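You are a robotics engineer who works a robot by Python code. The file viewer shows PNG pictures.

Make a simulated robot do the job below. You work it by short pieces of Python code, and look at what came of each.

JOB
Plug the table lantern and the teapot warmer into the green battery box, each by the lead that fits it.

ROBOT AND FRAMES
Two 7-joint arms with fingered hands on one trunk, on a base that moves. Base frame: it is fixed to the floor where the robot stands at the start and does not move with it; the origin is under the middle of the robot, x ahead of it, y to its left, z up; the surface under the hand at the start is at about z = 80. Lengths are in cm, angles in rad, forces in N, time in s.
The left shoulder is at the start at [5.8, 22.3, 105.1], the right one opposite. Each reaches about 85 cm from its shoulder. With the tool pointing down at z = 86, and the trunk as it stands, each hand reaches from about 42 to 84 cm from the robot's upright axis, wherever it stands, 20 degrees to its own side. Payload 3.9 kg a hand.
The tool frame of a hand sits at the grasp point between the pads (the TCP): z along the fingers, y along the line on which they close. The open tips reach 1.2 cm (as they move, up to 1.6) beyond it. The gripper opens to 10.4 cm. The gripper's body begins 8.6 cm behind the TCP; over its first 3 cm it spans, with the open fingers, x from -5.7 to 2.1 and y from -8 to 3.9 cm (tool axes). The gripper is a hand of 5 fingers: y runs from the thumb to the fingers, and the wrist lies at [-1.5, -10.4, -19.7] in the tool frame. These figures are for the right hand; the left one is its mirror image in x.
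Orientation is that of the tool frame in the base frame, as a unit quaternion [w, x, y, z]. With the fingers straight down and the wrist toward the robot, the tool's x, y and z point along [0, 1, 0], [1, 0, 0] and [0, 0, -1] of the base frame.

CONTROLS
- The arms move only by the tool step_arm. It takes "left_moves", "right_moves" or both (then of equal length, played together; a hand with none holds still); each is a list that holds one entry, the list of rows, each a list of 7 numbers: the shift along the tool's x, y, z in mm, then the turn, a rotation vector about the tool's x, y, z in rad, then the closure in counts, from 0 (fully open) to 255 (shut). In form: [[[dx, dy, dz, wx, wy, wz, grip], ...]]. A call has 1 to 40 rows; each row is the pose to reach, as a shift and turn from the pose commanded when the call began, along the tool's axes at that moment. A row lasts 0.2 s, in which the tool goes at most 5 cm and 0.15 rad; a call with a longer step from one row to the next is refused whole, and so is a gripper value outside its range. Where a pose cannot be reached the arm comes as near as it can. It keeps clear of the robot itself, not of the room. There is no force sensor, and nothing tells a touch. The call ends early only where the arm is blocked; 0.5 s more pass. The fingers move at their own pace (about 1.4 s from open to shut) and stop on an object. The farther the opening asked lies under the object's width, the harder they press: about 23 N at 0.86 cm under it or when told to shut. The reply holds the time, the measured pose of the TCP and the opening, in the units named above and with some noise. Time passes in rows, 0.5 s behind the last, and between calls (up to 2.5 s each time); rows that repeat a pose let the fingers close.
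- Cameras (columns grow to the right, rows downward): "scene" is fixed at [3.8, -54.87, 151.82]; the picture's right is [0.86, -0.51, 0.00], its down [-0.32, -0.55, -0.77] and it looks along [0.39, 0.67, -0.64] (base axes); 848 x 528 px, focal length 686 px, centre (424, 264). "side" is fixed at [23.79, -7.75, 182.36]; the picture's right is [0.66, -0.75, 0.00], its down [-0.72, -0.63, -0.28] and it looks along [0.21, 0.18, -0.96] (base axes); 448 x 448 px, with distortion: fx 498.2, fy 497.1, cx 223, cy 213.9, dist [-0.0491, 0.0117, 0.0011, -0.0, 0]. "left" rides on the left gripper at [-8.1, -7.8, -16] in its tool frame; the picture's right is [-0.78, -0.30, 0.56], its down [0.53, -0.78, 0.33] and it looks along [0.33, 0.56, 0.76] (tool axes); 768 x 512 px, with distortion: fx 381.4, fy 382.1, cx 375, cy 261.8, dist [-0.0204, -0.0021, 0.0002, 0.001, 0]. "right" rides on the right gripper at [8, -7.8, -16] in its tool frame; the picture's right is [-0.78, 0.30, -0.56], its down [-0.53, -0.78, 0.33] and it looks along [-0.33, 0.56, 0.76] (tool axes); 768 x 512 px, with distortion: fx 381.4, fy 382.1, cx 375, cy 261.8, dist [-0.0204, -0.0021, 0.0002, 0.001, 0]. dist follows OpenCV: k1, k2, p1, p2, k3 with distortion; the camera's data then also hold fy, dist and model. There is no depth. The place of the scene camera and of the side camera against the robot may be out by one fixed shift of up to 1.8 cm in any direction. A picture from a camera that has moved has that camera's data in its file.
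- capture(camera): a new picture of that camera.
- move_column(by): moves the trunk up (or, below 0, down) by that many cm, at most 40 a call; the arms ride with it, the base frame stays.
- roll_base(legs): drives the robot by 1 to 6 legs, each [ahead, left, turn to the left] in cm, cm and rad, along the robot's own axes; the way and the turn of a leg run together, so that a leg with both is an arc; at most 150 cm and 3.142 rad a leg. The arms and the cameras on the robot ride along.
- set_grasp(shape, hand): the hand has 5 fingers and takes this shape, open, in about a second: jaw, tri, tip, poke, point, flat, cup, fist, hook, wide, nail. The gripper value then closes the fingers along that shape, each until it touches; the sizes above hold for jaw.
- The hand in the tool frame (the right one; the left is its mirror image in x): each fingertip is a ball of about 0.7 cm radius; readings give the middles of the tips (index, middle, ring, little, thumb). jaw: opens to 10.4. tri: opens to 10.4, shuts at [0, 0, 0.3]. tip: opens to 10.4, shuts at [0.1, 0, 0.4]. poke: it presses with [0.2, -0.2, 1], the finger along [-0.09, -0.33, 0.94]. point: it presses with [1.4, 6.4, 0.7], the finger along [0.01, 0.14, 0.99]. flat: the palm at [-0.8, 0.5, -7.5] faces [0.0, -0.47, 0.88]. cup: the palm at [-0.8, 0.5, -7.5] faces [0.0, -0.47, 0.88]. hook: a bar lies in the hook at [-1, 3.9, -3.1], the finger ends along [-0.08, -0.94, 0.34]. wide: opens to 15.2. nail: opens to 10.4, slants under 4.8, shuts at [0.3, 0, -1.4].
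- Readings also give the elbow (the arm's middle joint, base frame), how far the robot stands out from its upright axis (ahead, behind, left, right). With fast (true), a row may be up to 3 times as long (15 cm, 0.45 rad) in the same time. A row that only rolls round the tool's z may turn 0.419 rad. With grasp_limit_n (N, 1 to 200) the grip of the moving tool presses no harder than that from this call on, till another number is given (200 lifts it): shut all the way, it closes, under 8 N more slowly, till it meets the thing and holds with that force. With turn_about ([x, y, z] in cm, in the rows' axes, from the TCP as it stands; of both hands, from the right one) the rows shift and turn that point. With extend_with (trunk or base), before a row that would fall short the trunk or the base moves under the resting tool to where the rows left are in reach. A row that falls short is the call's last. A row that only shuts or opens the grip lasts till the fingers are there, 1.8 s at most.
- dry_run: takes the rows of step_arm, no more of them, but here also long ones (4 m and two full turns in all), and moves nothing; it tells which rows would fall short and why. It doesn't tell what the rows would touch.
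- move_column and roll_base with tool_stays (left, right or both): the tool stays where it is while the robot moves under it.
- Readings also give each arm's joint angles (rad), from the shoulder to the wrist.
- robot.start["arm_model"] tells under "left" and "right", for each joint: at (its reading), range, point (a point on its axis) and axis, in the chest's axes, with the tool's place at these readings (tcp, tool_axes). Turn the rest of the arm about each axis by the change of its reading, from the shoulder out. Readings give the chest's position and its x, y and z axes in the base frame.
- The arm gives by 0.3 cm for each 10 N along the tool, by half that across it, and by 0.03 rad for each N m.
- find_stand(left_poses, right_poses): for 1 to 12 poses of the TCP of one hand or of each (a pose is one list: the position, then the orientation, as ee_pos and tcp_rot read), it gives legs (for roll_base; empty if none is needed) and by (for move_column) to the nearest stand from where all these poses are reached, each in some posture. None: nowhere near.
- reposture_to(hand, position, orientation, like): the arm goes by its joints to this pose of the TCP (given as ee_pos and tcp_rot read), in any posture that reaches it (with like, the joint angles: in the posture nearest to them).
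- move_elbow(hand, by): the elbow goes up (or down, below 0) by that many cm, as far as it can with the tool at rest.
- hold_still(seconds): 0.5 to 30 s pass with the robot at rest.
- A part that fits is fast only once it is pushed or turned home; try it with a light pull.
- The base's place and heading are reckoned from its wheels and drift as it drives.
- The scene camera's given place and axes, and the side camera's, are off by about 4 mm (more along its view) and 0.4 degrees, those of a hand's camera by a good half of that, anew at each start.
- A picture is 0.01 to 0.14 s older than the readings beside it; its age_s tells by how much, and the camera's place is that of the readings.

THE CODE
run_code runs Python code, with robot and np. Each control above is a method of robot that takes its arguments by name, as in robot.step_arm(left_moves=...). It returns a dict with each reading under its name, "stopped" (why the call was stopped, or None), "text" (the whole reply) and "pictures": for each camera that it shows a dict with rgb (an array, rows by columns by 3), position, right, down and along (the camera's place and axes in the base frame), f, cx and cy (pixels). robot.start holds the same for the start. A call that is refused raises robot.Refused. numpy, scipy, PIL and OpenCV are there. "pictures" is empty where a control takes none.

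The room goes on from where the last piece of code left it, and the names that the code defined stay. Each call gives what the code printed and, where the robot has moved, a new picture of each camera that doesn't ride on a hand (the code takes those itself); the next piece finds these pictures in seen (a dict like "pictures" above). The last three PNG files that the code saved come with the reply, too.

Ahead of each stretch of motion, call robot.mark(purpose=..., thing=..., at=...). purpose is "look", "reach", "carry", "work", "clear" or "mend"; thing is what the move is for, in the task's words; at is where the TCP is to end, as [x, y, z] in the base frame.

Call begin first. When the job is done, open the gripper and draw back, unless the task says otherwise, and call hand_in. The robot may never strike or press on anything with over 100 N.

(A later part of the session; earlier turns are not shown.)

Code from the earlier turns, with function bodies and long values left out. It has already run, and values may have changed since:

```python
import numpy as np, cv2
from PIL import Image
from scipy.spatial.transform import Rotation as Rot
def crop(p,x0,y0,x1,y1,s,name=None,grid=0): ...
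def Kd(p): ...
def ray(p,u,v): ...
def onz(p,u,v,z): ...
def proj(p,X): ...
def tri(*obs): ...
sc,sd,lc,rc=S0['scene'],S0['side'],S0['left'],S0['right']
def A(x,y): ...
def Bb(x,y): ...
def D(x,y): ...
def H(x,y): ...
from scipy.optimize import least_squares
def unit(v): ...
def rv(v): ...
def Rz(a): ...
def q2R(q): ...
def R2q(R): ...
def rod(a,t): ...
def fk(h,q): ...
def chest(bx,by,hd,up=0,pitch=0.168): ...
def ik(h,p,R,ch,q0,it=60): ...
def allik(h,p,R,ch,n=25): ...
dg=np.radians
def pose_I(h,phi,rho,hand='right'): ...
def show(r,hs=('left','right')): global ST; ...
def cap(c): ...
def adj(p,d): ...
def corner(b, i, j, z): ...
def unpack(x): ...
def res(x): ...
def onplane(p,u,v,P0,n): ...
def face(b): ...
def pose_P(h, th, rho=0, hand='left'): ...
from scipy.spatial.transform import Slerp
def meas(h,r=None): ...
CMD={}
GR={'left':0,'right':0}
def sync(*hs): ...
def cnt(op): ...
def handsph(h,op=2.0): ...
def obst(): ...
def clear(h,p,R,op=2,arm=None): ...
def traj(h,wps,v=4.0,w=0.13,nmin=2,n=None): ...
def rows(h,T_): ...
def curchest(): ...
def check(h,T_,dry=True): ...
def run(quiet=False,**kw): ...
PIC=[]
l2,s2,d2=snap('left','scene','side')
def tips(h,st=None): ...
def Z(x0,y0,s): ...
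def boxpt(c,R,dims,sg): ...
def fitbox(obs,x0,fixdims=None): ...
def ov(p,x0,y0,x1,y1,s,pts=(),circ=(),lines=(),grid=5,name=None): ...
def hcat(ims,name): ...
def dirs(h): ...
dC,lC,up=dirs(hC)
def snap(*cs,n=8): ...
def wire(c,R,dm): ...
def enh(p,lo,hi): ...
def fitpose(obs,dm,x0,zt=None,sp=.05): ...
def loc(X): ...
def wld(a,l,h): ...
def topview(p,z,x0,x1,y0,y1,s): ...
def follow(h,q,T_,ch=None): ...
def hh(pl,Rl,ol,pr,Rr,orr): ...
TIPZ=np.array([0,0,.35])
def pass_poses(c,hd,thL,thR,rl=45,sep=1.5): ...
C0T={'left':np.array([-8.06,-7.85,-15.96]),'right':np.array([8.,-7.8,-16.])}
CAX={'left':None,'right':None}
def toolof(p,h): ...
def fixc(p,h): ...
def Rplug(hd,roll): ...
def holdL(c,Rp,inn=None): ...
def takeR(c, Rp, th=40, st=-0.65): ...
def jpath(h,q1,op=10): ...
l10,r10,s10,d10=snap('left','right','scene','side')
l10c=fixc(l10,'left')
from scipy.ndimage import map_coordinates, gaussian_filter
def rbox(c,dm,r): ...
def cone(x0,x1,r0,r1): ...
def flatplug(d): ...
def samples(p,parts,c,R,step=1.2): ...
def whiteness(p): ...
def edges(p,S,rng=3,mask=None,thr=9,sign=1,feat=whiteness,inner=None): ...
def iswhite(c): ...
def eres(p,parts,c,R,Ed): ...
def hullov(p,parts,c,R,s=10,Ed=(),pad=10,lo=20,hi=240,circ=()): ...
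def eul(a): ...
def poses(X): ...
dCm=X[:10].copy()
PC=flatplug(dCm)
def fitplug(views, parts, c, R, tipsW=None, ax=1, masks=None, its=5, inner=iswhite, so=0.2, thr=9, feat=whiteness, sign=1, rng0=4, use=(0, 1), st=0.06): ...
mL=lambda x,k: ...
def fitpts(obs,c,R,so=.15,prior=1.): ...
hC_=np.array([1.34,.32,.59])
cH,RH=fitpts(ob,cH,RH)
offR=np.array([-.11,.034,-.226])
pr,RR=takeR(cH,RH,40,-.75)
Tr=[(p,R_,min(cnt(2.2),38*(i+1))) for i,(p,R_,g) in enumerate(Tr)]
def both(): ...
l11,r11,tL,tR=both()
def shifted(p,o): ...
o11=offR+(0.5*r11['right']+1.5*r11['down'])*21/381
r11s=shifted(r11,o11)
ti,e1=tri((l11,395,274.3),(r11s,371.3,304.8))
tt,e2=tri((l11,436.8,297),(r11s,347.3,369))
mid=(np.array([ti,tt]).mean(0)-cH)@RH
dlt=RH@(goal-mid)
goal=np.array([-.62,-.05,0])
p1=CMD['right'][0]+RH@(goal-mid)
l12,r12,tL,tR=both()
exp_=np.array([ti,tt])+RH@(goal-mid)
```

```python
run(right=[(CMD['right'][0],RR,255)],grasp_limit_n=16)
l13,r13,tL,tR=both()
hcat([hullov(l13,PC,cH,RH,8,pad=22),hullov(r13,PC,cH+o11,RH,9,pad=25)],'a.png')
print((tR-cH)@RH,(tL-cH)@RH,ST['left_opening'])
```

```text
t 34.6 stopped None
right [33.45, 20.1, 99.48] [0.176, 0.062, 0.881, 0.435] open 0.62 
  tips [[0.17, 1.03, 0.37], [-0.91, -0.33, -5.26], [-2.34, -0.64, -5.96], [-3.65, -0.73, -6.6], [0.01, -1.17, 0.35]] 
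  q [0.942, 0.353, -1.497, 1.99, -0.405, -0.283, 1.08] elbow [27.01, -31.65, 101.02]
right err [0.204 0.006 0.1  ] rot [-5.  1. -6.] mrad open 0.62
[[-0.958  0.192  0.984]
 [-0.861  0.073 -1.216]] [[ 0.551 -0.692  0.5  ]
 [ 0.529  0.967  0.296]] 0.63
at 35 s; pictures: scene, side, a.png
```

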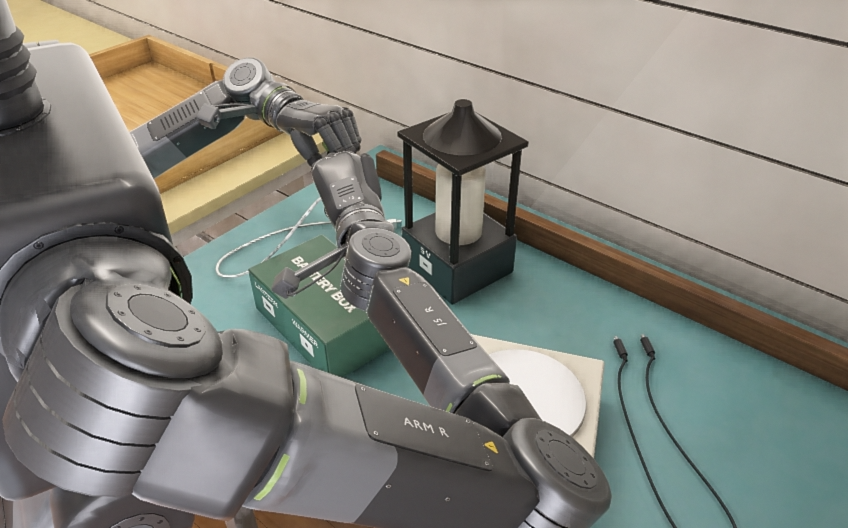

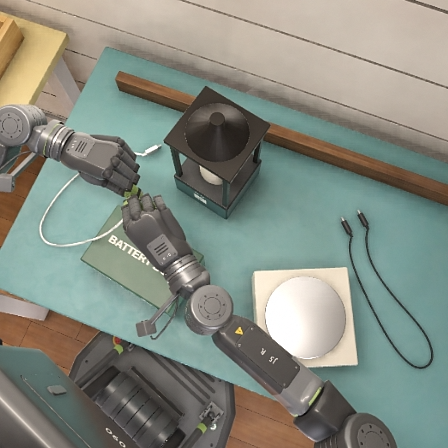

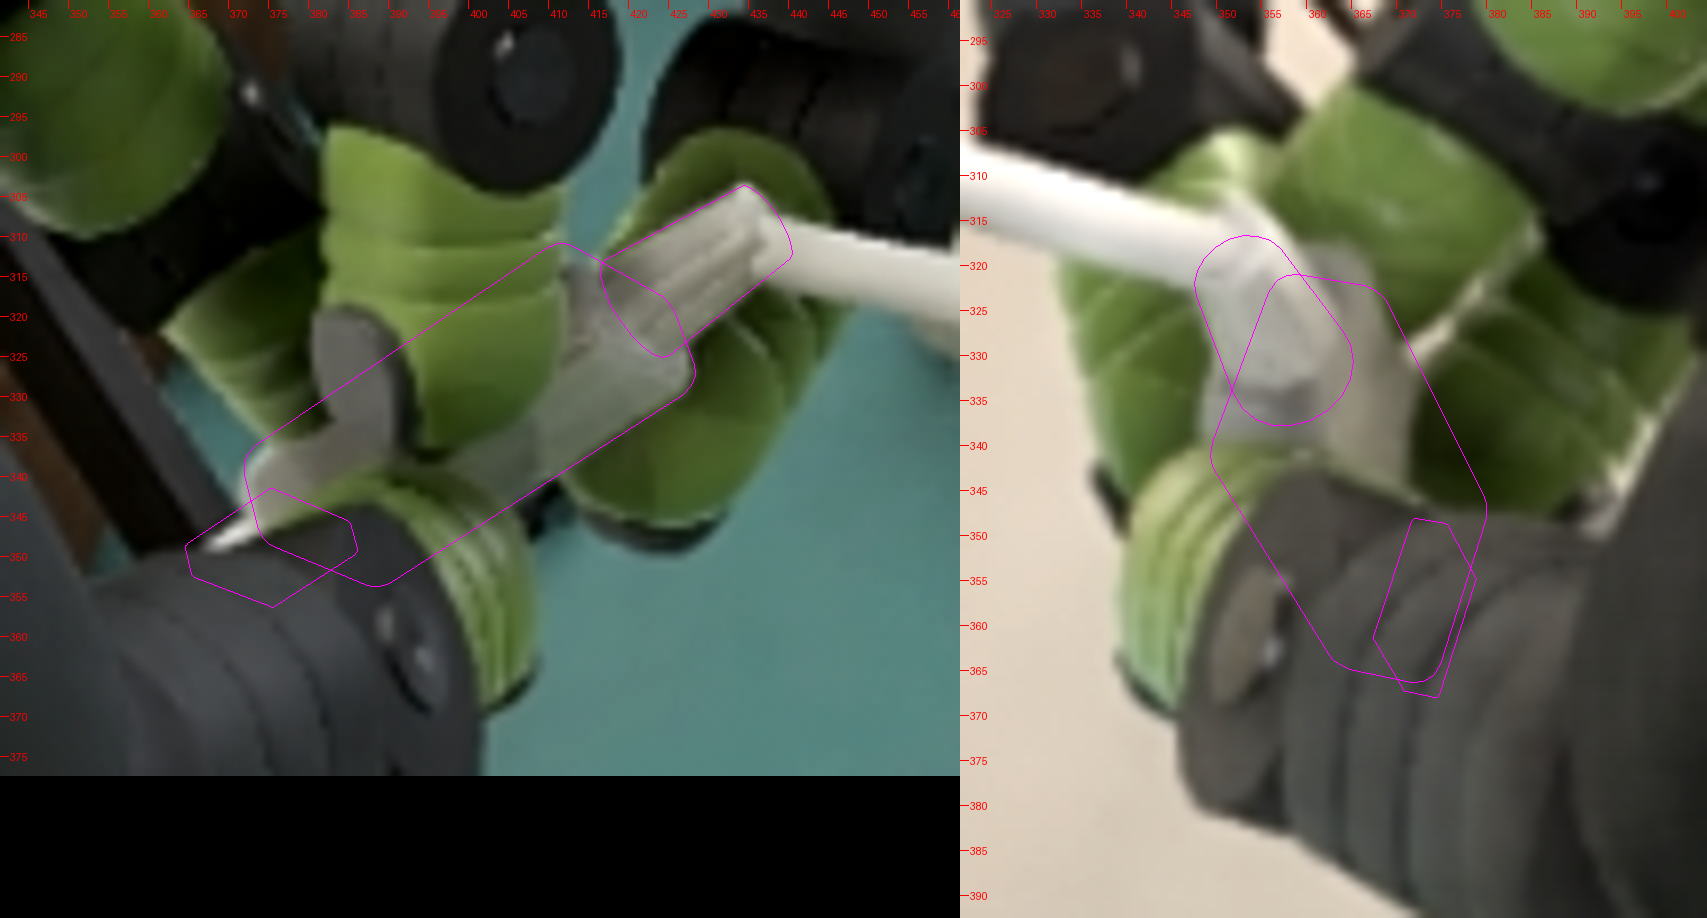

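```python
def camof(h,p,R):
    A_=R@CAX[h];return dict(position=p+R@C0T[h],right=A_[:,0],down=A_[:,1],along=A_[:,2],f=381.4,fy=382.1,cx=375.,cy=261.8,dist=lc['dist'])
def losclear(o,T_,spheres):
    d=T_-o;Ln=np.linalg.norm(d);d=d/Ln;v=spheres[:,:3]-o;t=np.clip(v@d,3,Ln-.3)
    return float((np.linalg.norm(v-t[:,None]*d,axis=1)-spheres[:,3]).min())
def wsph(h,p,R,op): S=handsph(h,op);return np.c_[S[:,:3]@R.T+p,S[:,3]]
from scipy.optimize import minimize
def findobs(h,T_,want,p0,R0,other,q0,ch=None,dist=24,op=2,wR=3,mc=2.2):
    ch=ch or curchest();oth=wsph(*other)
    def cost(x,verb=False):
        p=p0+x[:3]*10;R=rv(x[3:])@R0;cm=camof(h,p,R);v=cm['position']-T_;D_=np.linalg.norm(v)
        if -v@cm['along']<5:return 1e3
        u=proj(cm,T_)[0];own=wsph(h,p,R,op);cl=min(clear(h,p,R,op).values())
        dh=(np.linalg.norm(own[:,None,:3]-oth[None,:,:3],axis=2)-own[:,3][:,None]-oth[:,3][None]).min()
        lo=losclear(cm['position'],T_,own[:-5])
        J=((D_-dist)/4)**2+(np.linalg.norm(v/D_-unit(want))/.1)**2+(max(0,abs(u[0]-384)-300)/15)**2+(max(0,abs(u[1]-256)-190)/15)**2+(max(0,mc-cl)/.3)**2+(max(0,4-dh)/.5)**2+(max(0,2-lo)/.3)**2+wR*x[3:]@x[3:]
        if verb:
            q,e,pts=ik(h,p,R,ch,q0);print('p',p,'cam',cm['position'],'D %.1f'%D_,'dir',v/D_,'px',u,'clear %.1f hands %.1f los %.1f'%(cl,dh,lo),'turn',np.linalg.norm(x[3:]).round(2),'\n q',q,round(e,3),'elbow',pts[3],'armclear %.1f'%min(clear(h,p,R,op,pts).values()));return p,R
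        return J
    s=minimize(cost,np.zeros(6),method='BFGS',options=dict(maxiter=80,eps=1e-3));return cost(s.x,True)
SL=np.array([44.75,16.5,83.9]);hL=7.6;dL,lL,_=dirs(hL)
RI=pose_P(hL,40,0,'right');pI=SL-3.4*dL-RI@TIPZ
print({k:round(float(v),1) for k,v in clear('right',pI,RI,1).items() if v<6},{k:round(float(v),1) for k,v in clear('right',pI+1.4*dL,RI,1).items() if v<6})
pl0,Rl0=CMD['left']
for want in([-.25,.88,.35],[-.2,.75,.6]):
    pV,RV=findobs('left',SL,want@np.array([dL,lL,up]),pl0+[12,8,-8],Rz(.25)@Rl0,('right',pI,RI,1),ST['left_joint angles'])
    print(' los past right hand',losclear(camof('left',pV,RV)['position'],SL-.5*dL,wsph('right',pI,RI,1)))
```

```text
{'box': 0.9, 'lbase': 3.0, 'candle': 5.7, 'post': 4.1, 'table': 3.1} {'box': 1.7, 'lbase': 1.6, 'candle': 4.3, 'post': 2.9, 'table': 3.1}
p [51.221 27.629 85.33 ] cam [35.862 37.388 92.414] D 24.2 dir [-0.367  0.862  0.351] px [586.719 221.426] clear 2.2 hands 12.5 los 6.1 turn 0.04 
 q [ 0.327  0.556  0.005  1.209  1.922 -1.194 -1.386] 0.0 elbow [11.836 39.707 94.023] armclear 2.2
 los past right hand 1.9238056736302525
p [50.85  25.226 89.508] cam [36.756 34.845 99.002] D 25.1 dir [-0.319  0.732  0.602] px [583.53  306.286] clear 2.2 hands 10.6 los 5.8 turn 0.17 
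 q [ 0.366  0.653 -0.114  1.4    1.842 -1.125 -1.072] 0.0 elbow [12.277 42.126 96.009] armclear 2.2
 los past right hand 2.071758768090339
at 35 s; pictures: none, as the robot has not moved
```

```python
pm=np.array([40.5,28.5,99.]);Rm=Rz(.05)@Rl0
robot.mark(purpose='clear',thing='small plug of the white lead',at=list(map(float,pm)))
a=pl0-Rl0[:,2]*2.6+[.8,0,0]
Tl=[(pl0,Rl0,cnt(1.7))];GR['left']=cnt(1.7)
Tl+=traj('left',[(a,Rl0,cnt(1.8)),(pm,Rm,cnt(2.2))],n=7)
check('left',Tl,False);print([hh(p,R_,1.8,*meas('right'),.7)[0] for p,R_,g in Tl])
run(left=Tl)
l14,r14,tL,tR=both();print(ST['right_opening'],ST['right_fingertips'])
hcat([hullov(l14,PC,cH,RH,9,pad=18),hullov(r14,PC,cH+o11,RH,9,pad=25)],'a.png')
hcat([Image.fromarray(l14['rgb']),Image.fromarray(r14['rgb'])],'b.png')
```

```text
left 8 rows; clear {'roof': (4.7, 0), 'post': (5.0, 7), 'yellow': (4.0, 0)} q [ 0.119  0.779  0.205  1.679  2.121 -1.345 -1.1  ] e 0.0 elbow [ 5.758 45.69  97.215]
[0.69, 0.73, 1.42, 2.5, 4.07, 6.04, 7.6, 8.46]
t 37.4 stopped None
left [40.31, 28.54, 99.12] [0.387, 0.902, 0.19, 0.025] open 2.1 
  tips [[-0.17, 1.75, 0.36], [0.81, -0.42, -4.82], [2.51, -0.71, -5.49], [3.65, -0.88, -6.18], [0.06, -1.91, 0.29]] 
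  q [0.108, 0.784, 0.211, 1.693, 2.128, -1.34, -1.1] elbow [5.5, 45.65, 97.36]
left err [-0.19  0.04  0.12] rot [-2. -5. -0.] mrad open 2.1
0.61 [[0.17, 1.03, 0.37], [-0.8, -0.2, -5.85], [-2.51, -0.37, -6.63], [-3.71, -0.54, -7.02], [0.01, -1.17, 0.35]]
at 37 s; pictures: scene, side, a.png, b.png
```

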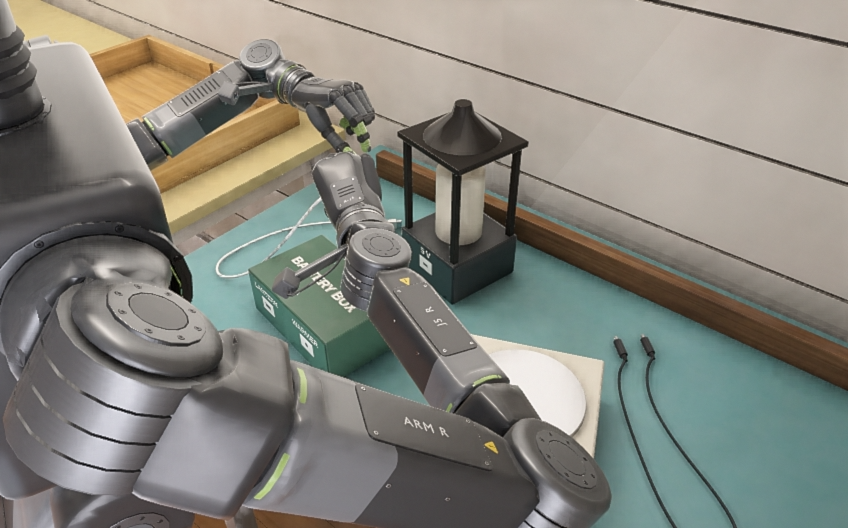

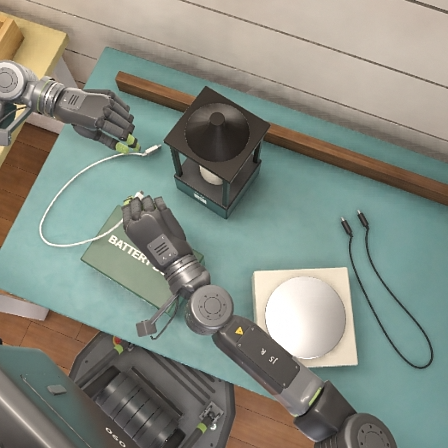

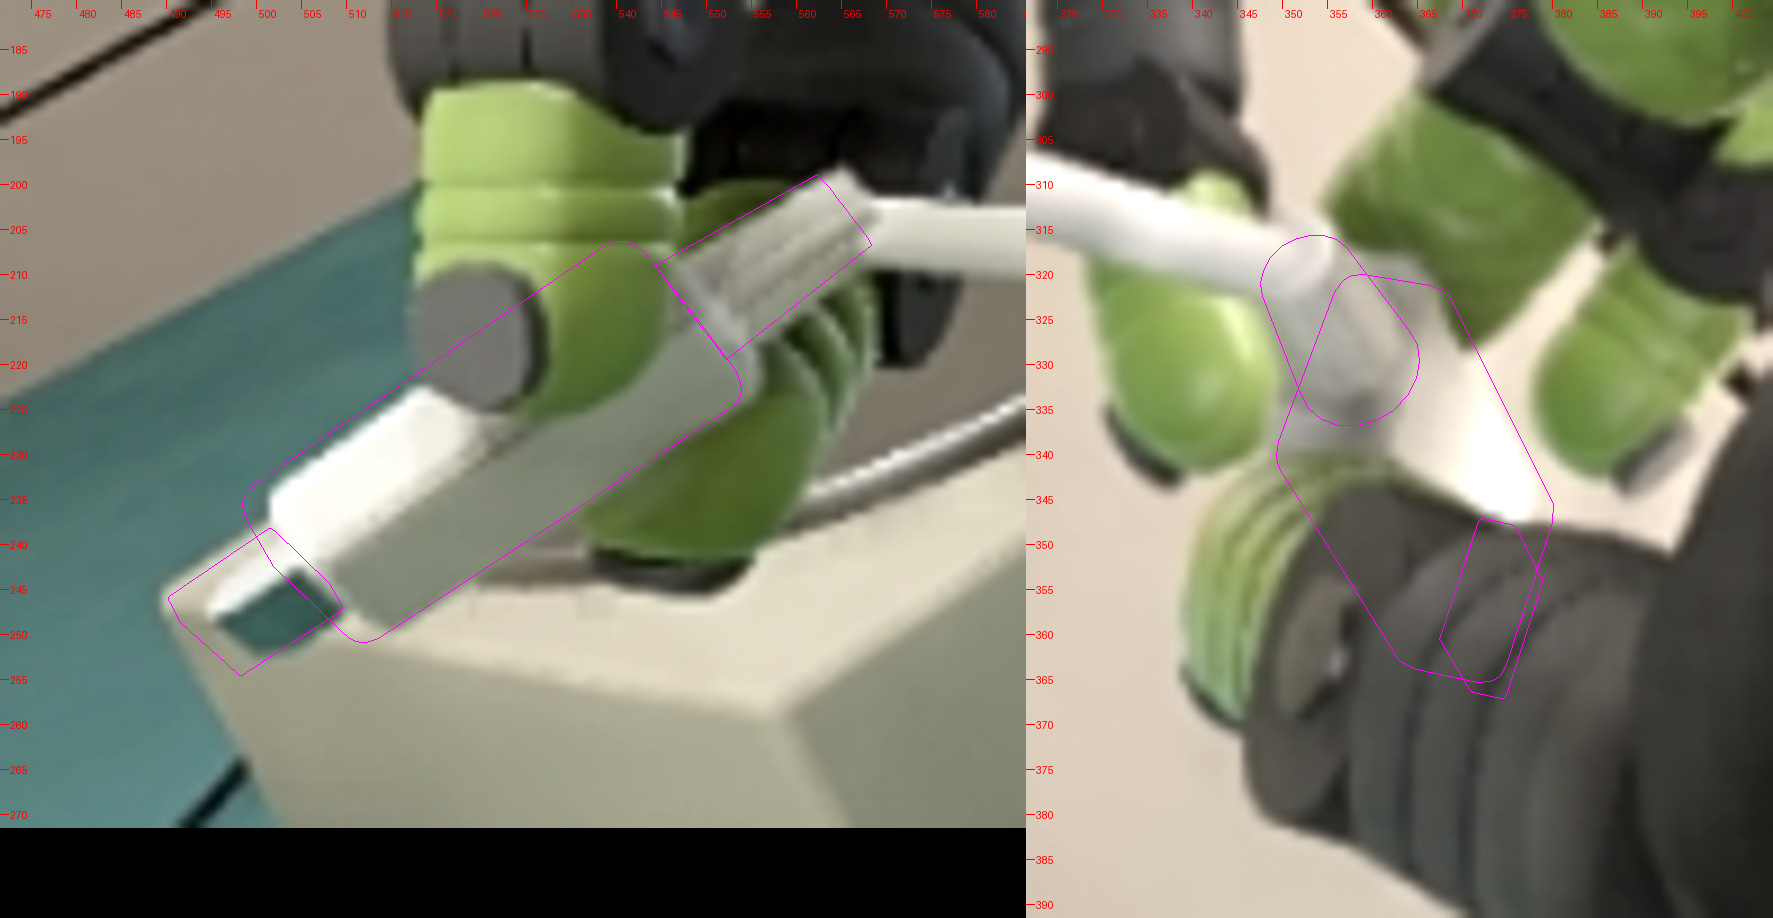

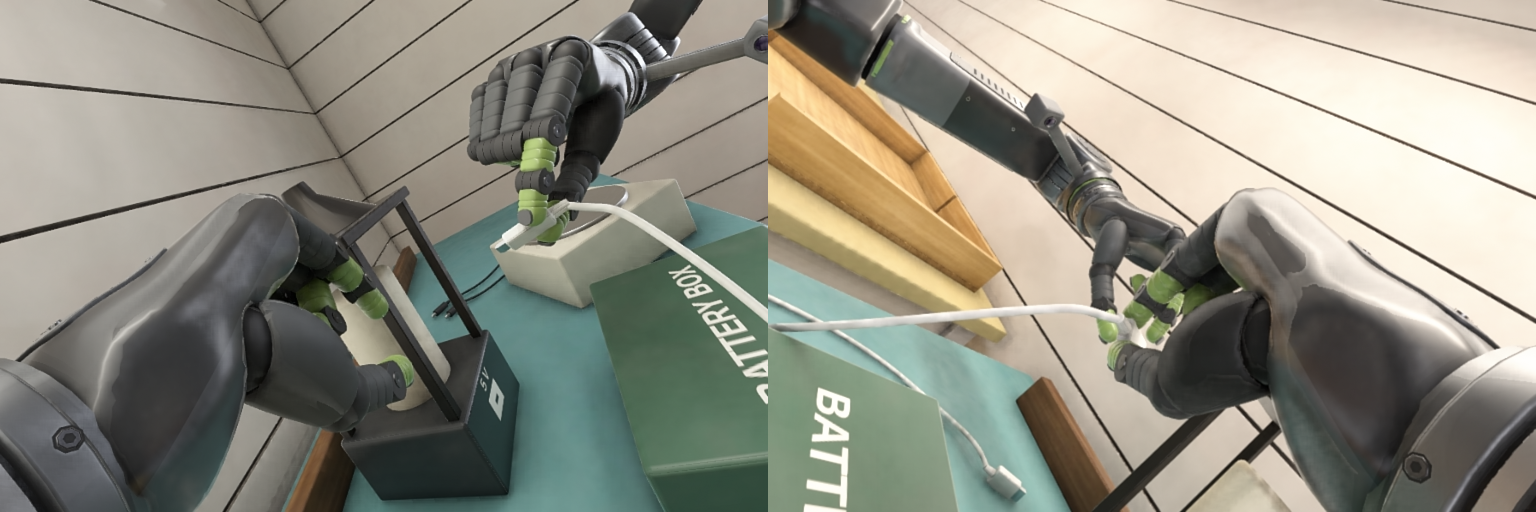

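```python
def edges2(p,S,rng,mask=None,thr=12,inner=None):
    F=p['rgb'].astype(float);ts=np.arange(-rng-1,rng+1.01,.25);out=[]
    for k,i,j,t,x,nr in S:
        if mask is not None and not mask(x,k): continue
        X=x+ts[:,None]*nr;f=np.stack([map_coordinates(F[...,ch],[X[:,1],X[:,0]],order=1,mode='nearest') for ch in range(3)],1)
        dv=f[4:]-f[:-4];g=np.linalg.norm(dv,axis=1);tt=ts[2:-2];m=int(np.argmax(g*np.exp(-.5*(tt/rng)**2)))
        if g[m]<thr or m<2 or m>len(g)-3: continue
        gg=dv@dv[m]/g[m];a,b=max(m-5,0),min(m+6,len(g));w=np.clip(gg[a:b]-.4*g[m],0,None);t0=(w*tt[a:b]).sum()/w.sum();y=x+t0*nr
        if inner is not None and k<2:
            yi=y-1.6*nr;col=[map_coordinates(F[...,ch],[[yi[1]],[yi[0]]],order=1,mode='nearest')[0] for ch in range(3)]
            if not inner(np.array(col)): continue
        out.append((k,i,j,t,y,nr))
    return out
def fitpts(obs,c,R,so=.15,prior=1.):
    vs=list({id(o[0]):o[0] for o in obs}.values());ix={id(p):i for i,p in enumerate(vs)}
    def f(x):
        R2=rv(x[3:6])@R;o=np.r_[np.zeros(3),x[6:]].reshape(-1,3)
        return np.concatenate([proj(p,x[:3]+o[ix[id(p)]]+R2@np.array(X))[0]-uv for p,X,uv in obs]+[x[6:]/so,x[3:6]/prior])
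    s=least_squares(f,np.r_[c,np.zeros(3*len(vs))]);R2=rv(s.x[3:6])@R
    print('pts c',s.x[:3],np.degrees(Rot.from_matrix(R2).as_euler('ZYX')),s.x[6:],'max',np.abs(s.fun).max().round(2));return s.x[:3],R2,np.r_[np.zeros(3),s.x[6:]].reshape(-1,3)
def refine(views,mk,dm,c,R,off,masks=None,rngs=(2,1.5,1.25,1.25),inner=iswhite,so=.12,dsig=None,use=(0,1,2),thr=12,rsig=1.):
    n=len(views);masks=masks or [None]*n;dm=np.array(dm,float);d0=dm.copy();dsig=np.zeros(len(dm)) if dsig is None else np.array(dsig,float);fr=np.nonzero(dsig)[0];off=np.array(off,float);R00=R.copy()
    for rng in rngs:
        parts=mk(dm);ED=[edges2(p,[q for q in samples(p,parts,c+o,R) if q[0] in use],rng,m,thr,inner) for p,o,m in zip(views,off,masks)]
        def f(x):
            R2=rv(x[3:6])@R;o=np.r_[np.zeros(3),x[6:3+3*n]].reshape(-1,3);d=dm.copy();d[fr]=x[3+3*n:];pa=mk(d) if len(fr) else parts
            return np.concatenate([eres(p,pa,x[:3]+oo,R2,Ed)/.4 for p,oo,Ed in zip(views,o,ED)]+[x[6:3+3*n]/so,Rot.from_matrix(R2@R00.T).as_rotvec()/rsig,(x[:3]-c)/3,(d[fr]-d0[fr])/dsig[fr]])
        s=least_squares(f,np.r_[c,0,0,0,off[1:].ravel(),dm[fr]],loss='cauchy',f_scale=1.5);c=s.x[:3];R=rv(s.x[3:6])@R;off[1:]=s.x[6:3+3*n].reshape(-1,3);dm[fr]=s.x[3+3*n:]
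    sg=np.sqrt(np.diag(np.linalg.inv(s.jac.T@s.jac)))
    print('fit c',c,'ypr',np.degrees(Rot.from_matrix(R).as_euler('ZYX')),'off',off[1:].ravel(),'n',[len(e) for e in ED],'med',round(float(np.median(np.abs(s.fun)))*.4,2),'sig',sg[:3],np.degrees(sg[3:6]),'dims',dm[fr])
    return c,R,off,ED,dm
ob=[(r14,[-2.39,0,0],(352.5,317.3)),(r14,hC_*[-1,-1,1],(365.5,319)),(r14,hC_*[-1,-1,-1],(361.4,339)),(r14,hC_*[-1,1,-1],(348.8,338.4)),
    (l14,[-2.39,0,0],(567.5,201.7)),(l14,hC_*[-1,1,-1],(556.2,221.2)),(l14,hC_*[1,-1,1],(501.2,234.7)),(l14,hC_*[1,1,1],(506.2,241.7)),(l14,hC_*[1,1,-1],(514.3,250))]
c,R,off=fitpts(ob,cH,RH)
dCm[6]=.6
c,R,off,ED,dm=refine([r14,l14],flatplug,dCm,c,R,off,masks=[lambda x,k:x[1]<338 or (x[0]>372 and x[1]<346),lambda x,k:not(515<x[0]<546 and x[1]<224)],dsig=[.05,.03,.05,0,0,0,.1,.05,.1,0])
hcat([hullov(r14,flatplug(dm),c,R,12,ED[0]),hullov(l14,flatplug(dm),c+off[1],R,11,ED[1])],'a.png')
ptR,RtR=toolof(PIC[-1],'right');print(RtR.T@(c-ptR),np.degrees(Rot.from_matrix((RtR@pose_P(0,40,0,'right').T).T@R@rod([1,0,0],dg(90))).as_euler('ZYX')))
```

```text
pts c [33.865 20.685 99.056] [ 17.338   9.723 -43.095] [ 0.089 -0.092  0.195] max 1.3
fit c [33.753 20.604 99.039] ypr [ 16.029   9.015 -39.884] off [0.183 0.027 0.208] n [53, 126] med 0.25 sig [0.102 0.122 0.011] [2.328 0.663 0.785] dims [2.757 0.718 1.255 0.663 0.284 0.998]
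[-0.317 -0.12   0.774] [ 0.188 -0.622 -3.074]
at 37 s; pictures: a.png
```

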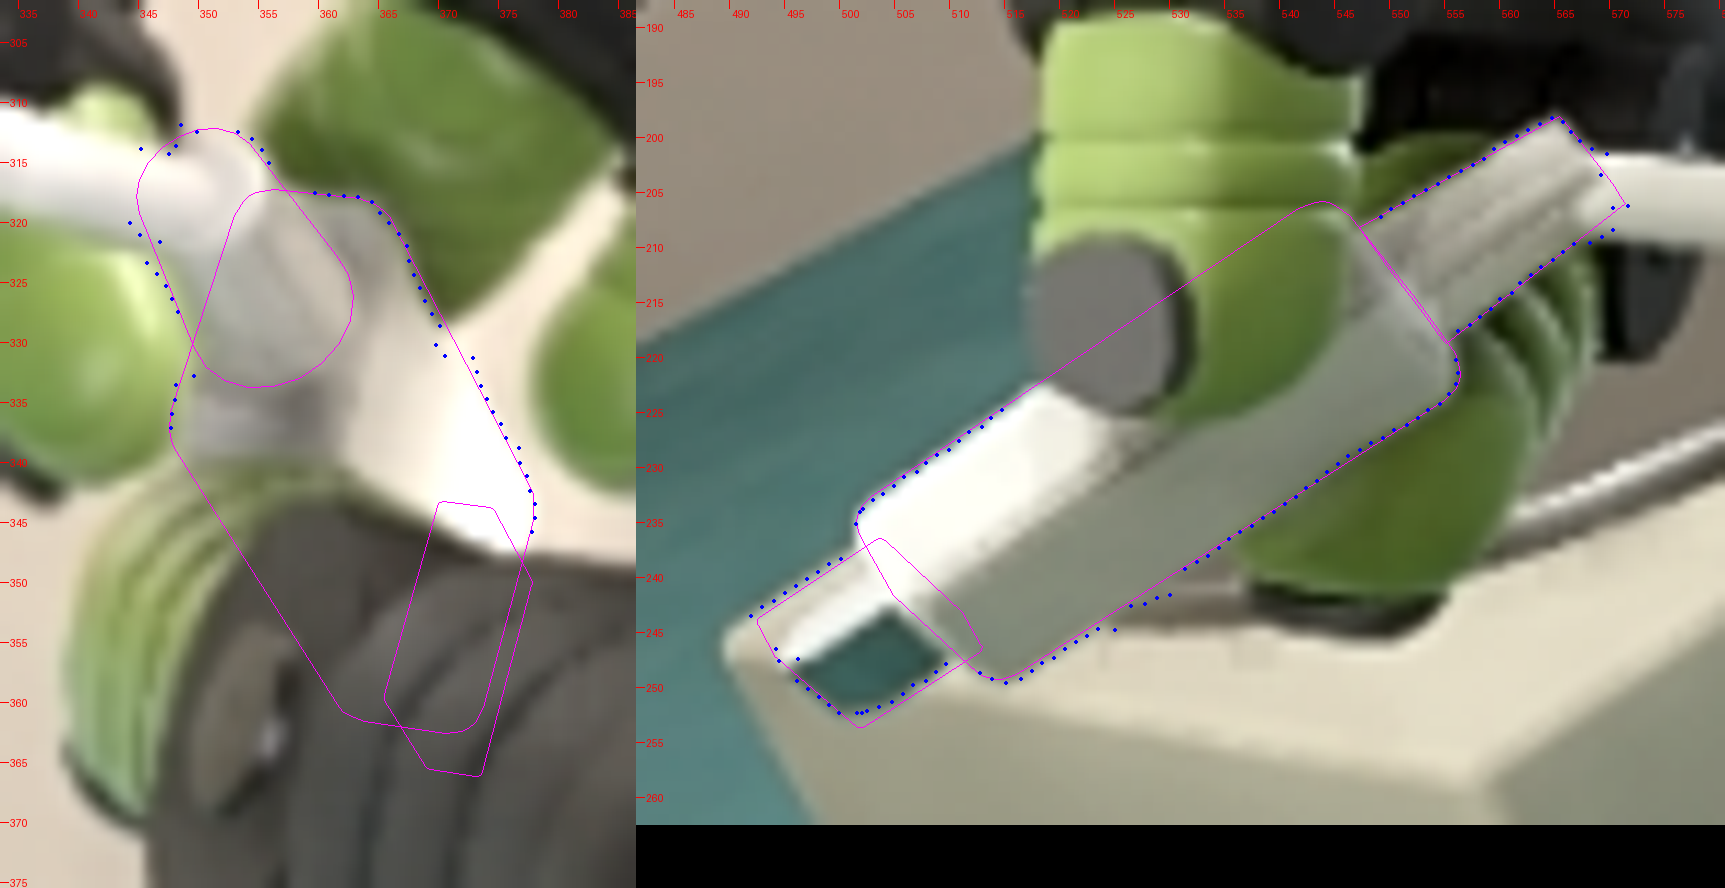

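```python
dCm=np.array([2.77,.72,1.26,1.0,.35,.26,.65,.25,.83,.16]);PC=flatplug(dCm)
inR=(RtR.T@(c-ptR),RtR.T@R)
def holdR(tip,hd,inn,Lt,roll=-90,pitch=0):
    Rp=Rz(dg(hd))@rod([0,1,0],dg(pitch))@rod([1,0,0],dg(roll));R=Rp@inn[1].T;return np.array(tip)-Lt*Rp[:,0]-R@inn[0],R
LtC=dCm[0]/2+dCm[6]
pI,RI=holdR(SL-.9*dL,hL,inR,LtC)
pV,RV=findobs('left',SL,np.array([-.25,.83,.5])@np.array([dL,lL,up]),pl0+[14,7,-12],Rz(.1)@Rl0,('right',pI,RI,1),ST['left_joint angles'])
R0_=CMD['right'][1];Sl=Slerp([0,1],Rot.from_matrix([R0_,RI]))
Tr=traj('right',[([37.5,24,95],Sl(.55).as_matrix()),(pI+8*lL+4.5*up-.3*dL,RI),(pI+4*lL+1.3*up-.2*dL,RI),(pI+.1*up,RI)],n=18);check('right',Tr)
Tl=traj('left',[([48,30,92],RV),(pV,RV)],n=10);check('left',Tl)
Tl2=Tl+[Tl[-1]]*8
print([hh(a[0],a[1],2,b[0],b[1],.7)[0] for a,b in zip(Tl2,Tr)])
print([round(float((SL-(p+R_@inR[0]+LtC*(R_@inR[1])[:,0]))@dL),1) for p,R_,g in Tr])
S_=wsph('right',pI,RI,.7);n_,c_,Ro,hs=obst()[0];q_=np.abs((S_[:,:3]-c_)@Ro)-hs;d_=np.linalg.norm(np.maximum(q_,0),axis=1)-S_[:,3];print([(handsph('right',.7)[i],d_[i].round(1)) for i in np.argsort(d_)[:4]])
```

```text
p [51.365 24.927 90.674] cam [36.052 35.775 96.074] D 24.4 dir [-0.356  0.79   0.499] px [614.162 320.333] clear 2.2 hands 11.1 los 5.9 turn 0.13 
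 q [ 0.34   0.571 -0.016  1.34   1.971 -1.176 -1.35 ] 0.0 elbow [12.117 40.105 94.411] armclear 2.2
right 18 rows; clear {'box': (1.3, 17), 'lbase': (3.0, 17), 'roof': (4.7, 7), 'candle': (5.7, 17), 'post': (3.3, 14), 'table': (3.4, 17)} q [ 1.548  0.02  -2.188  1.727  0.096 -0.606  0.86 ] e 0.0 elbow [ 34.311 -21.207 117.382]
every row is in reach
right fingertips at the last pose, as now bent (base frame): [[41.1, 17.2, 84.1], [38.1, 15.3, 89.4], [39.0, 15.1, 91.1], [39.6, 15.0, 92.1], [41.4, 15.0, 84.1]]
left 10 rows; clear {'lbase': (2.2, 9), 'roof': (5.5, 0), 'candle': (2.1, 9), 'post': (2.6, 9), 'yellow': (5.4, 2)} q [ 0.34   0.554  0.007  1.34   1.946 -1.194 -1.343] e 0.0 elbow [12.204 39.662 94.145]
every row is in reach
left fingertips at the last pose, as now bent (base frame): [[52.1, 23.6, 92.0], [50.2, 28.7, 93.8], [51.4, 30.2, 94.0], [52.0, 31.3, 94.3], [50.7, 25.8, 89.3]]
[8.87, 9.37, 9.88, 10.21, 10.35, 10.5, 10.44, 9.57, 8.61, 7.48, 7.39, 7.43, 7.36, 8.11, 9.42, 10.22, 10.75, 11.05]
[8.0, 7.4, 6.6, 5.8, 5.0, 4.4, 3.8, 3.3, 2.8, 2.3, 1.9, 1.5, 1.2, 1.1, 1.1, 1.0, 0.9, 0.9]
[(array([ 0.9,  2.4, -8. ,  1.3]), np.float64(1.2)), (array([ 0.2  , -2.68 , -8.333,  1.667]), np.float64(1.2)), (array([ 0.1  , -2.361, -6.667,  1.433]), np.float64(1.3)), (array([ 0.733,  2.414, -6.567,  1.15 ]), np.float64(1.3))]
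at 37 s; pictures: scene, side
```

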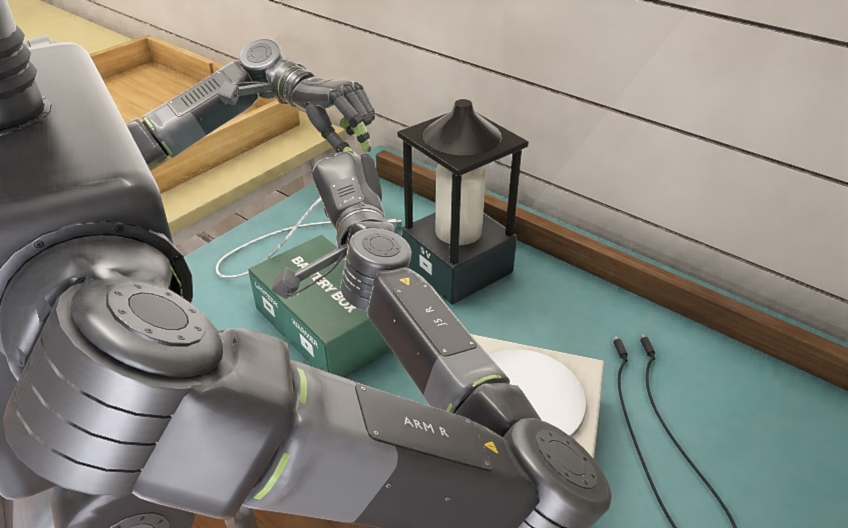

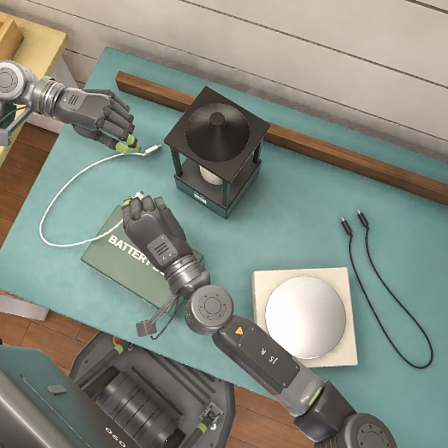

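```python
pV=pV+[0,2.2,-1.2]
Tl=traj('left',[([47,30.5,92],RV),(pV,RV)],n=10);check('left',Tl,False)
robot.mark(purpose='carry',thing='small plug of the white lead, to the table lantern',at=list(map(float,pI)))
run(left=Tl,right=Tr)
l15,r15,tL,tR=both();print(ST['chest position'])
def plugR(p=None,inn=None):
    pt,Rt=toolof(p or PIC[-1],'right');inn=inn or inR;return pt+Rt@inn[0],Rt@inn[1]
c,R=plugR()
hcat([hullov(r15,PC,c,R,7,pad=35),hullov(l15,PC,c,R,7,pad=45)],'a.png')
hcat([Image.fromarray(l15['rgb']),Image.fromarray(r15['rgb'])],'b.png')
```

```text
left 10 rows; clear {'lbase': (3.3, 9), 'roof': (5.6, 0), 'candle': (4.3, 9), 'post': (3.2, 9), 'yellow': (5.2, 2)} q [ 0.354  0.564  0.027  1.252  1.97  -1.249 -1.405] e 0.0 elbow [12.506 39.984 94.491]
t 42.3 stopped None
left [51.31, 27.36, 89.7] [0.397, 0.88, 0.25, 0.08] open 2.1 
  tips [[-0.17, 1.75, 0.36], [0.81, -0.42, -4.82], [2.51, -0.71, -5.49], [3.65, -0.88, -6.18], [0.06, -1.91, 0.29]] 
  q [0.349, 0.564, 0.044, 1.272, 1.955, -1.258, -1.384] elbow [12.57, 39.75, 94.61]
right [41.17, 16.03, 84.31] [0.334, -0.053, 0.94, 0.047] open 0.61 
  tips [[0.17, 1.03, 0.37], [-0.8, -0.2, -5.85], [-2.51, -0.37, -6.63], [-3.71, -0.54, -7.02], [0.01, -1.17, 0.35]] 
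  q [1.363, 0.127, -1.976, 1.733, 0.222, -0.646, 0.476] elbow [33.31, -24.94, 111.75]
left err [-0.055  0.233  0.226] rot [-0.  0.  0.] mrad open 2.1
right err [ 0.072 -0.085 -0.093] rot [-1.  1.  2.] mrad open 0.61
[-2.22, 0.26, 120.1]
at 42 s; pictures: scene, side, b.png
```

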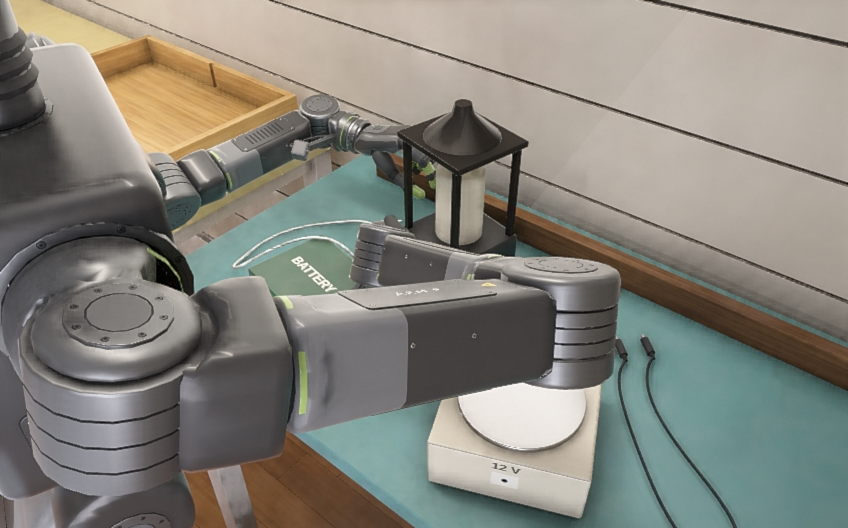

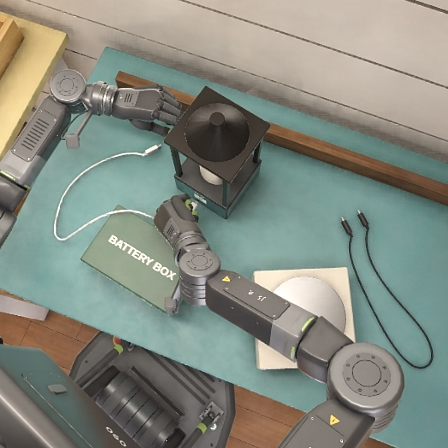

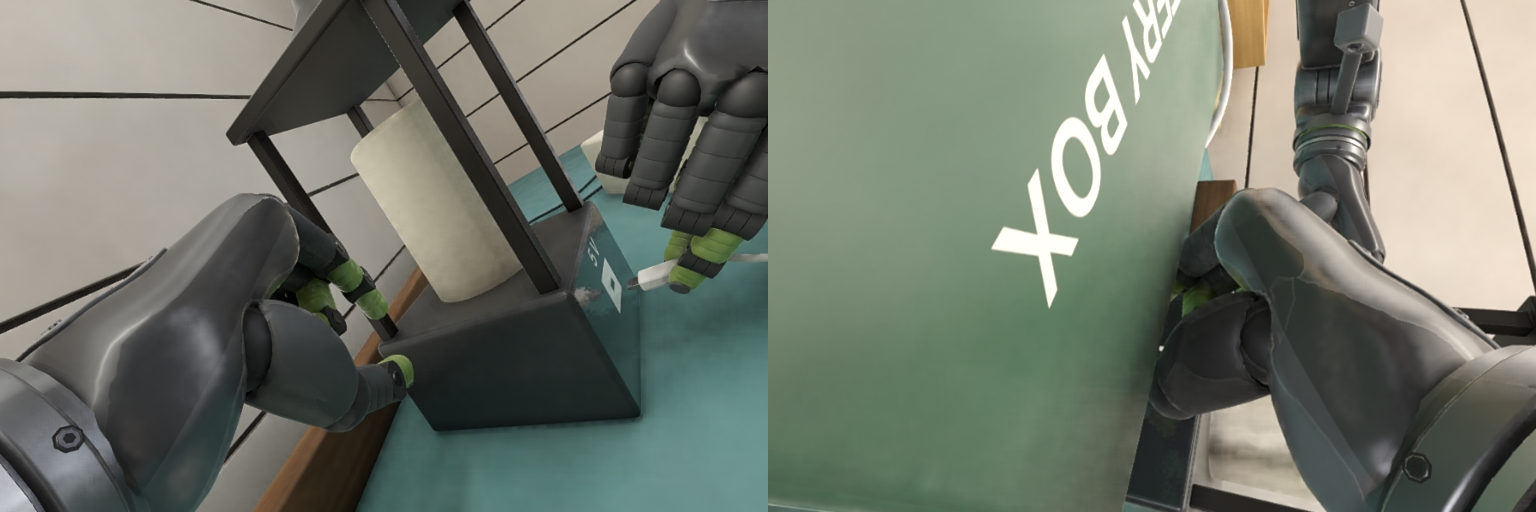

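```python
ov(enh(l15,10,220),590,235,720,325,11,name='a.png')
hullov(l15,PC,c,R,10,pad=30).save('b.png')
```

```text
at 42 s; pictures: a.png, b.png
```

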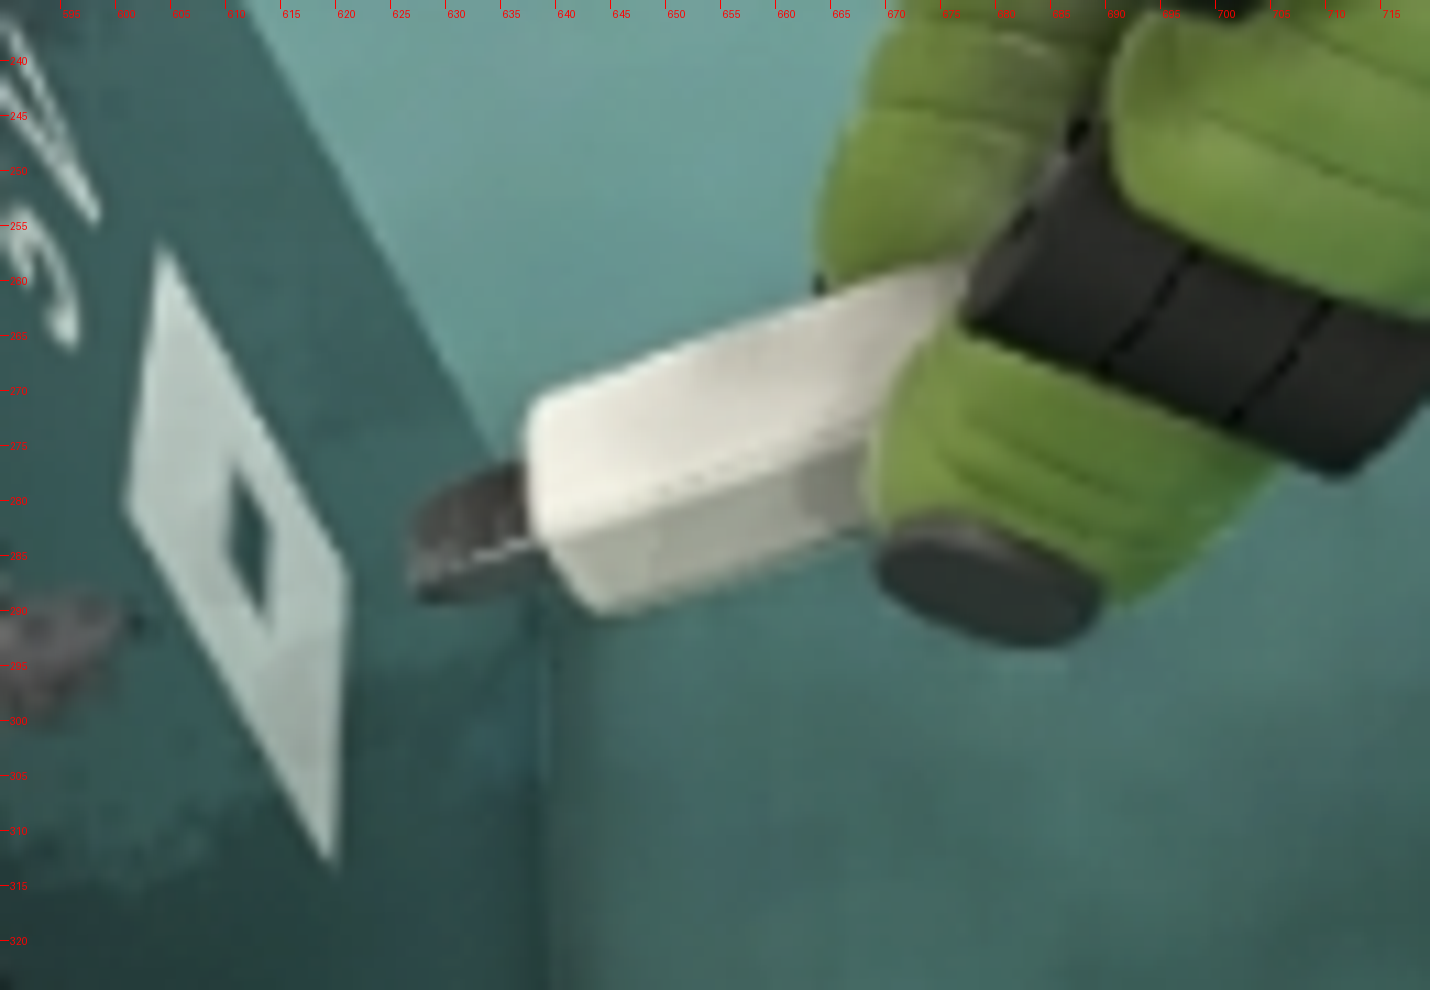

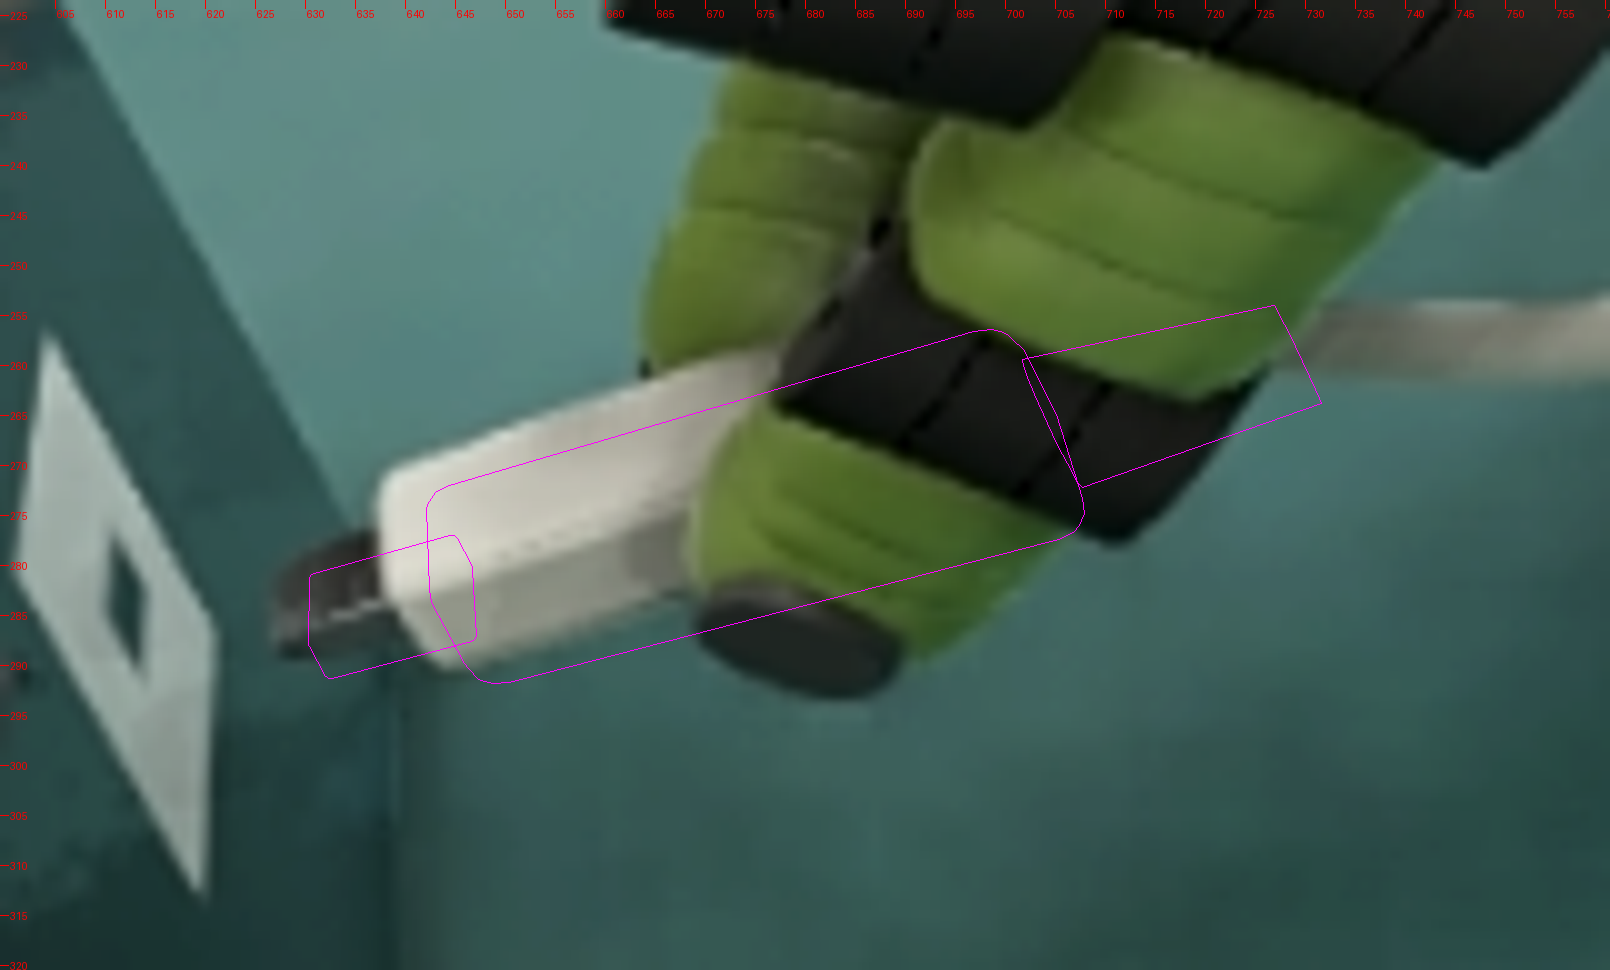

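```python
d15=snap('side',n=24)
def platem(d): 
    g=np.array([[0,1,1],[0,1,-1],[0,-1,-1],[0,-1,1.]]);return [g*[0,d[0]/2,d[1]/2],g*[0,d[2]/2,d[3]/2]]
def plate_edges(p,dm,c,R,rng,mask=None,parts=None):
    parts=parts or platem(dm);E_=[]
    for k in range(len(parts)):
        S=[(k,)+q[1:] for q in samples(p,[parts[k]],c,R,1.0) if len(parts[k])>4 or .12<q[3]<.88]
        S=[q for q in S if 3<q[4][0]<p['rgb'].shape[1]-4 and 3<q[4][1]<p['rgb'].shape[0]-4]
        E_+=edges(p,S,rng,mask,thr=15,sign=1 if k==0 else -1,feat=lambda p:p['rgb'].astype(float).mean(2))
    return E_
def fitplate(views,cents,c,hd,dm,masks=None,mk=platem,so=.12,dsig=.2):
    n=len(views);masks=masks or [None]*n;dm=np.array(dm,float);d0=dm.copy();R=Rz(dg(hd));c=np.array(c,float)
    off=np.array([np.zeros(3) if u is None else (lambda o,r:o+r*((c-o)@r)-c)(*ray(p,*u)) for p,u in zip(views,cents)])
    for rng in(2,1.5,1.2,1.2):
        ED=[plate_edges(p,dm,c+o,R,rng,m,mk(dm)) for p,o,m in zip(views,off,masks)]
        def f(x):
            pa=mk(x[4+3*n:]);R2=Rz(x[3]);o=x[4:4+3*n].reshape(-1,3)
            return np.concatenate([eres(p,pa,x[:3]+oo,R2,Ed)/.4 for p,oo,Ed in zip(views,o,ED)]+[o.ravel()/so,(x[4+3*n:]-d0)/dsig])
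        s=least_squares(f,np.r_[c,dg(hd),off.ravel(),dm],loss='soft_l1');c=s.x[:3];hd=np.degrees(s.x[3]);R=Rz(s.x[3]);off=s.x[4:4+3*n].reshape(-1,3);dm=s.x[4+3*n:]
    print('plate',c,'hd %.2f'%hd,dm,'med',(np.median(np.abs(s.fun))*.4).round(2),[len(e) for e in ED]);print(off)
    return c,hd,dm,off,ED
vw=[l15,l14,l10c,fixc(l2,'left'),r10,rc]
cs=[(611.2,283.6),(496.5,402.5),(412.2,476),(348.2,233.4),(155.4,500.3),(61.7,284.2)]
SLc,hLf,dPl,offP,ED=fitplate(vw,cs,SL,7.6,[3.05,2.25,1.05,.42],masks=[None,None,None,lambda x,k:not(k==0 and x[0]<344 and x[1]>230 and x[1]>x[0]-104),None,lambda x,k:k==0])
ims=[]
for p,o,e in zip(vw,offP,ED):
    im=hullov(p,platem(dPl),SLc+o,Rz(dg(hLf)),6,e,pad=5);ims.append(im)
hcat(ims,'a.png')
ov(enh(d15,20,240),175,180,225,225,20,name='b.png')
```

```text
plate [44.714 16.337 84.104] hd 7.50 [3.033 2.256 1.006 0.405] med 0.1 [119, 90, 109, 68, 96, 72]
[[ 0.04  -0.064 -0.018]
 [-0.043 -0.053  0.033]
 [ 0.105  0.104  0.048]
 [ 0.048  0.005  0.031]
 [-0.039 -0.088 -0.368]
 [-0.119  0.144  0.026]]
at 42 s; pictures: a.png, b.png
```

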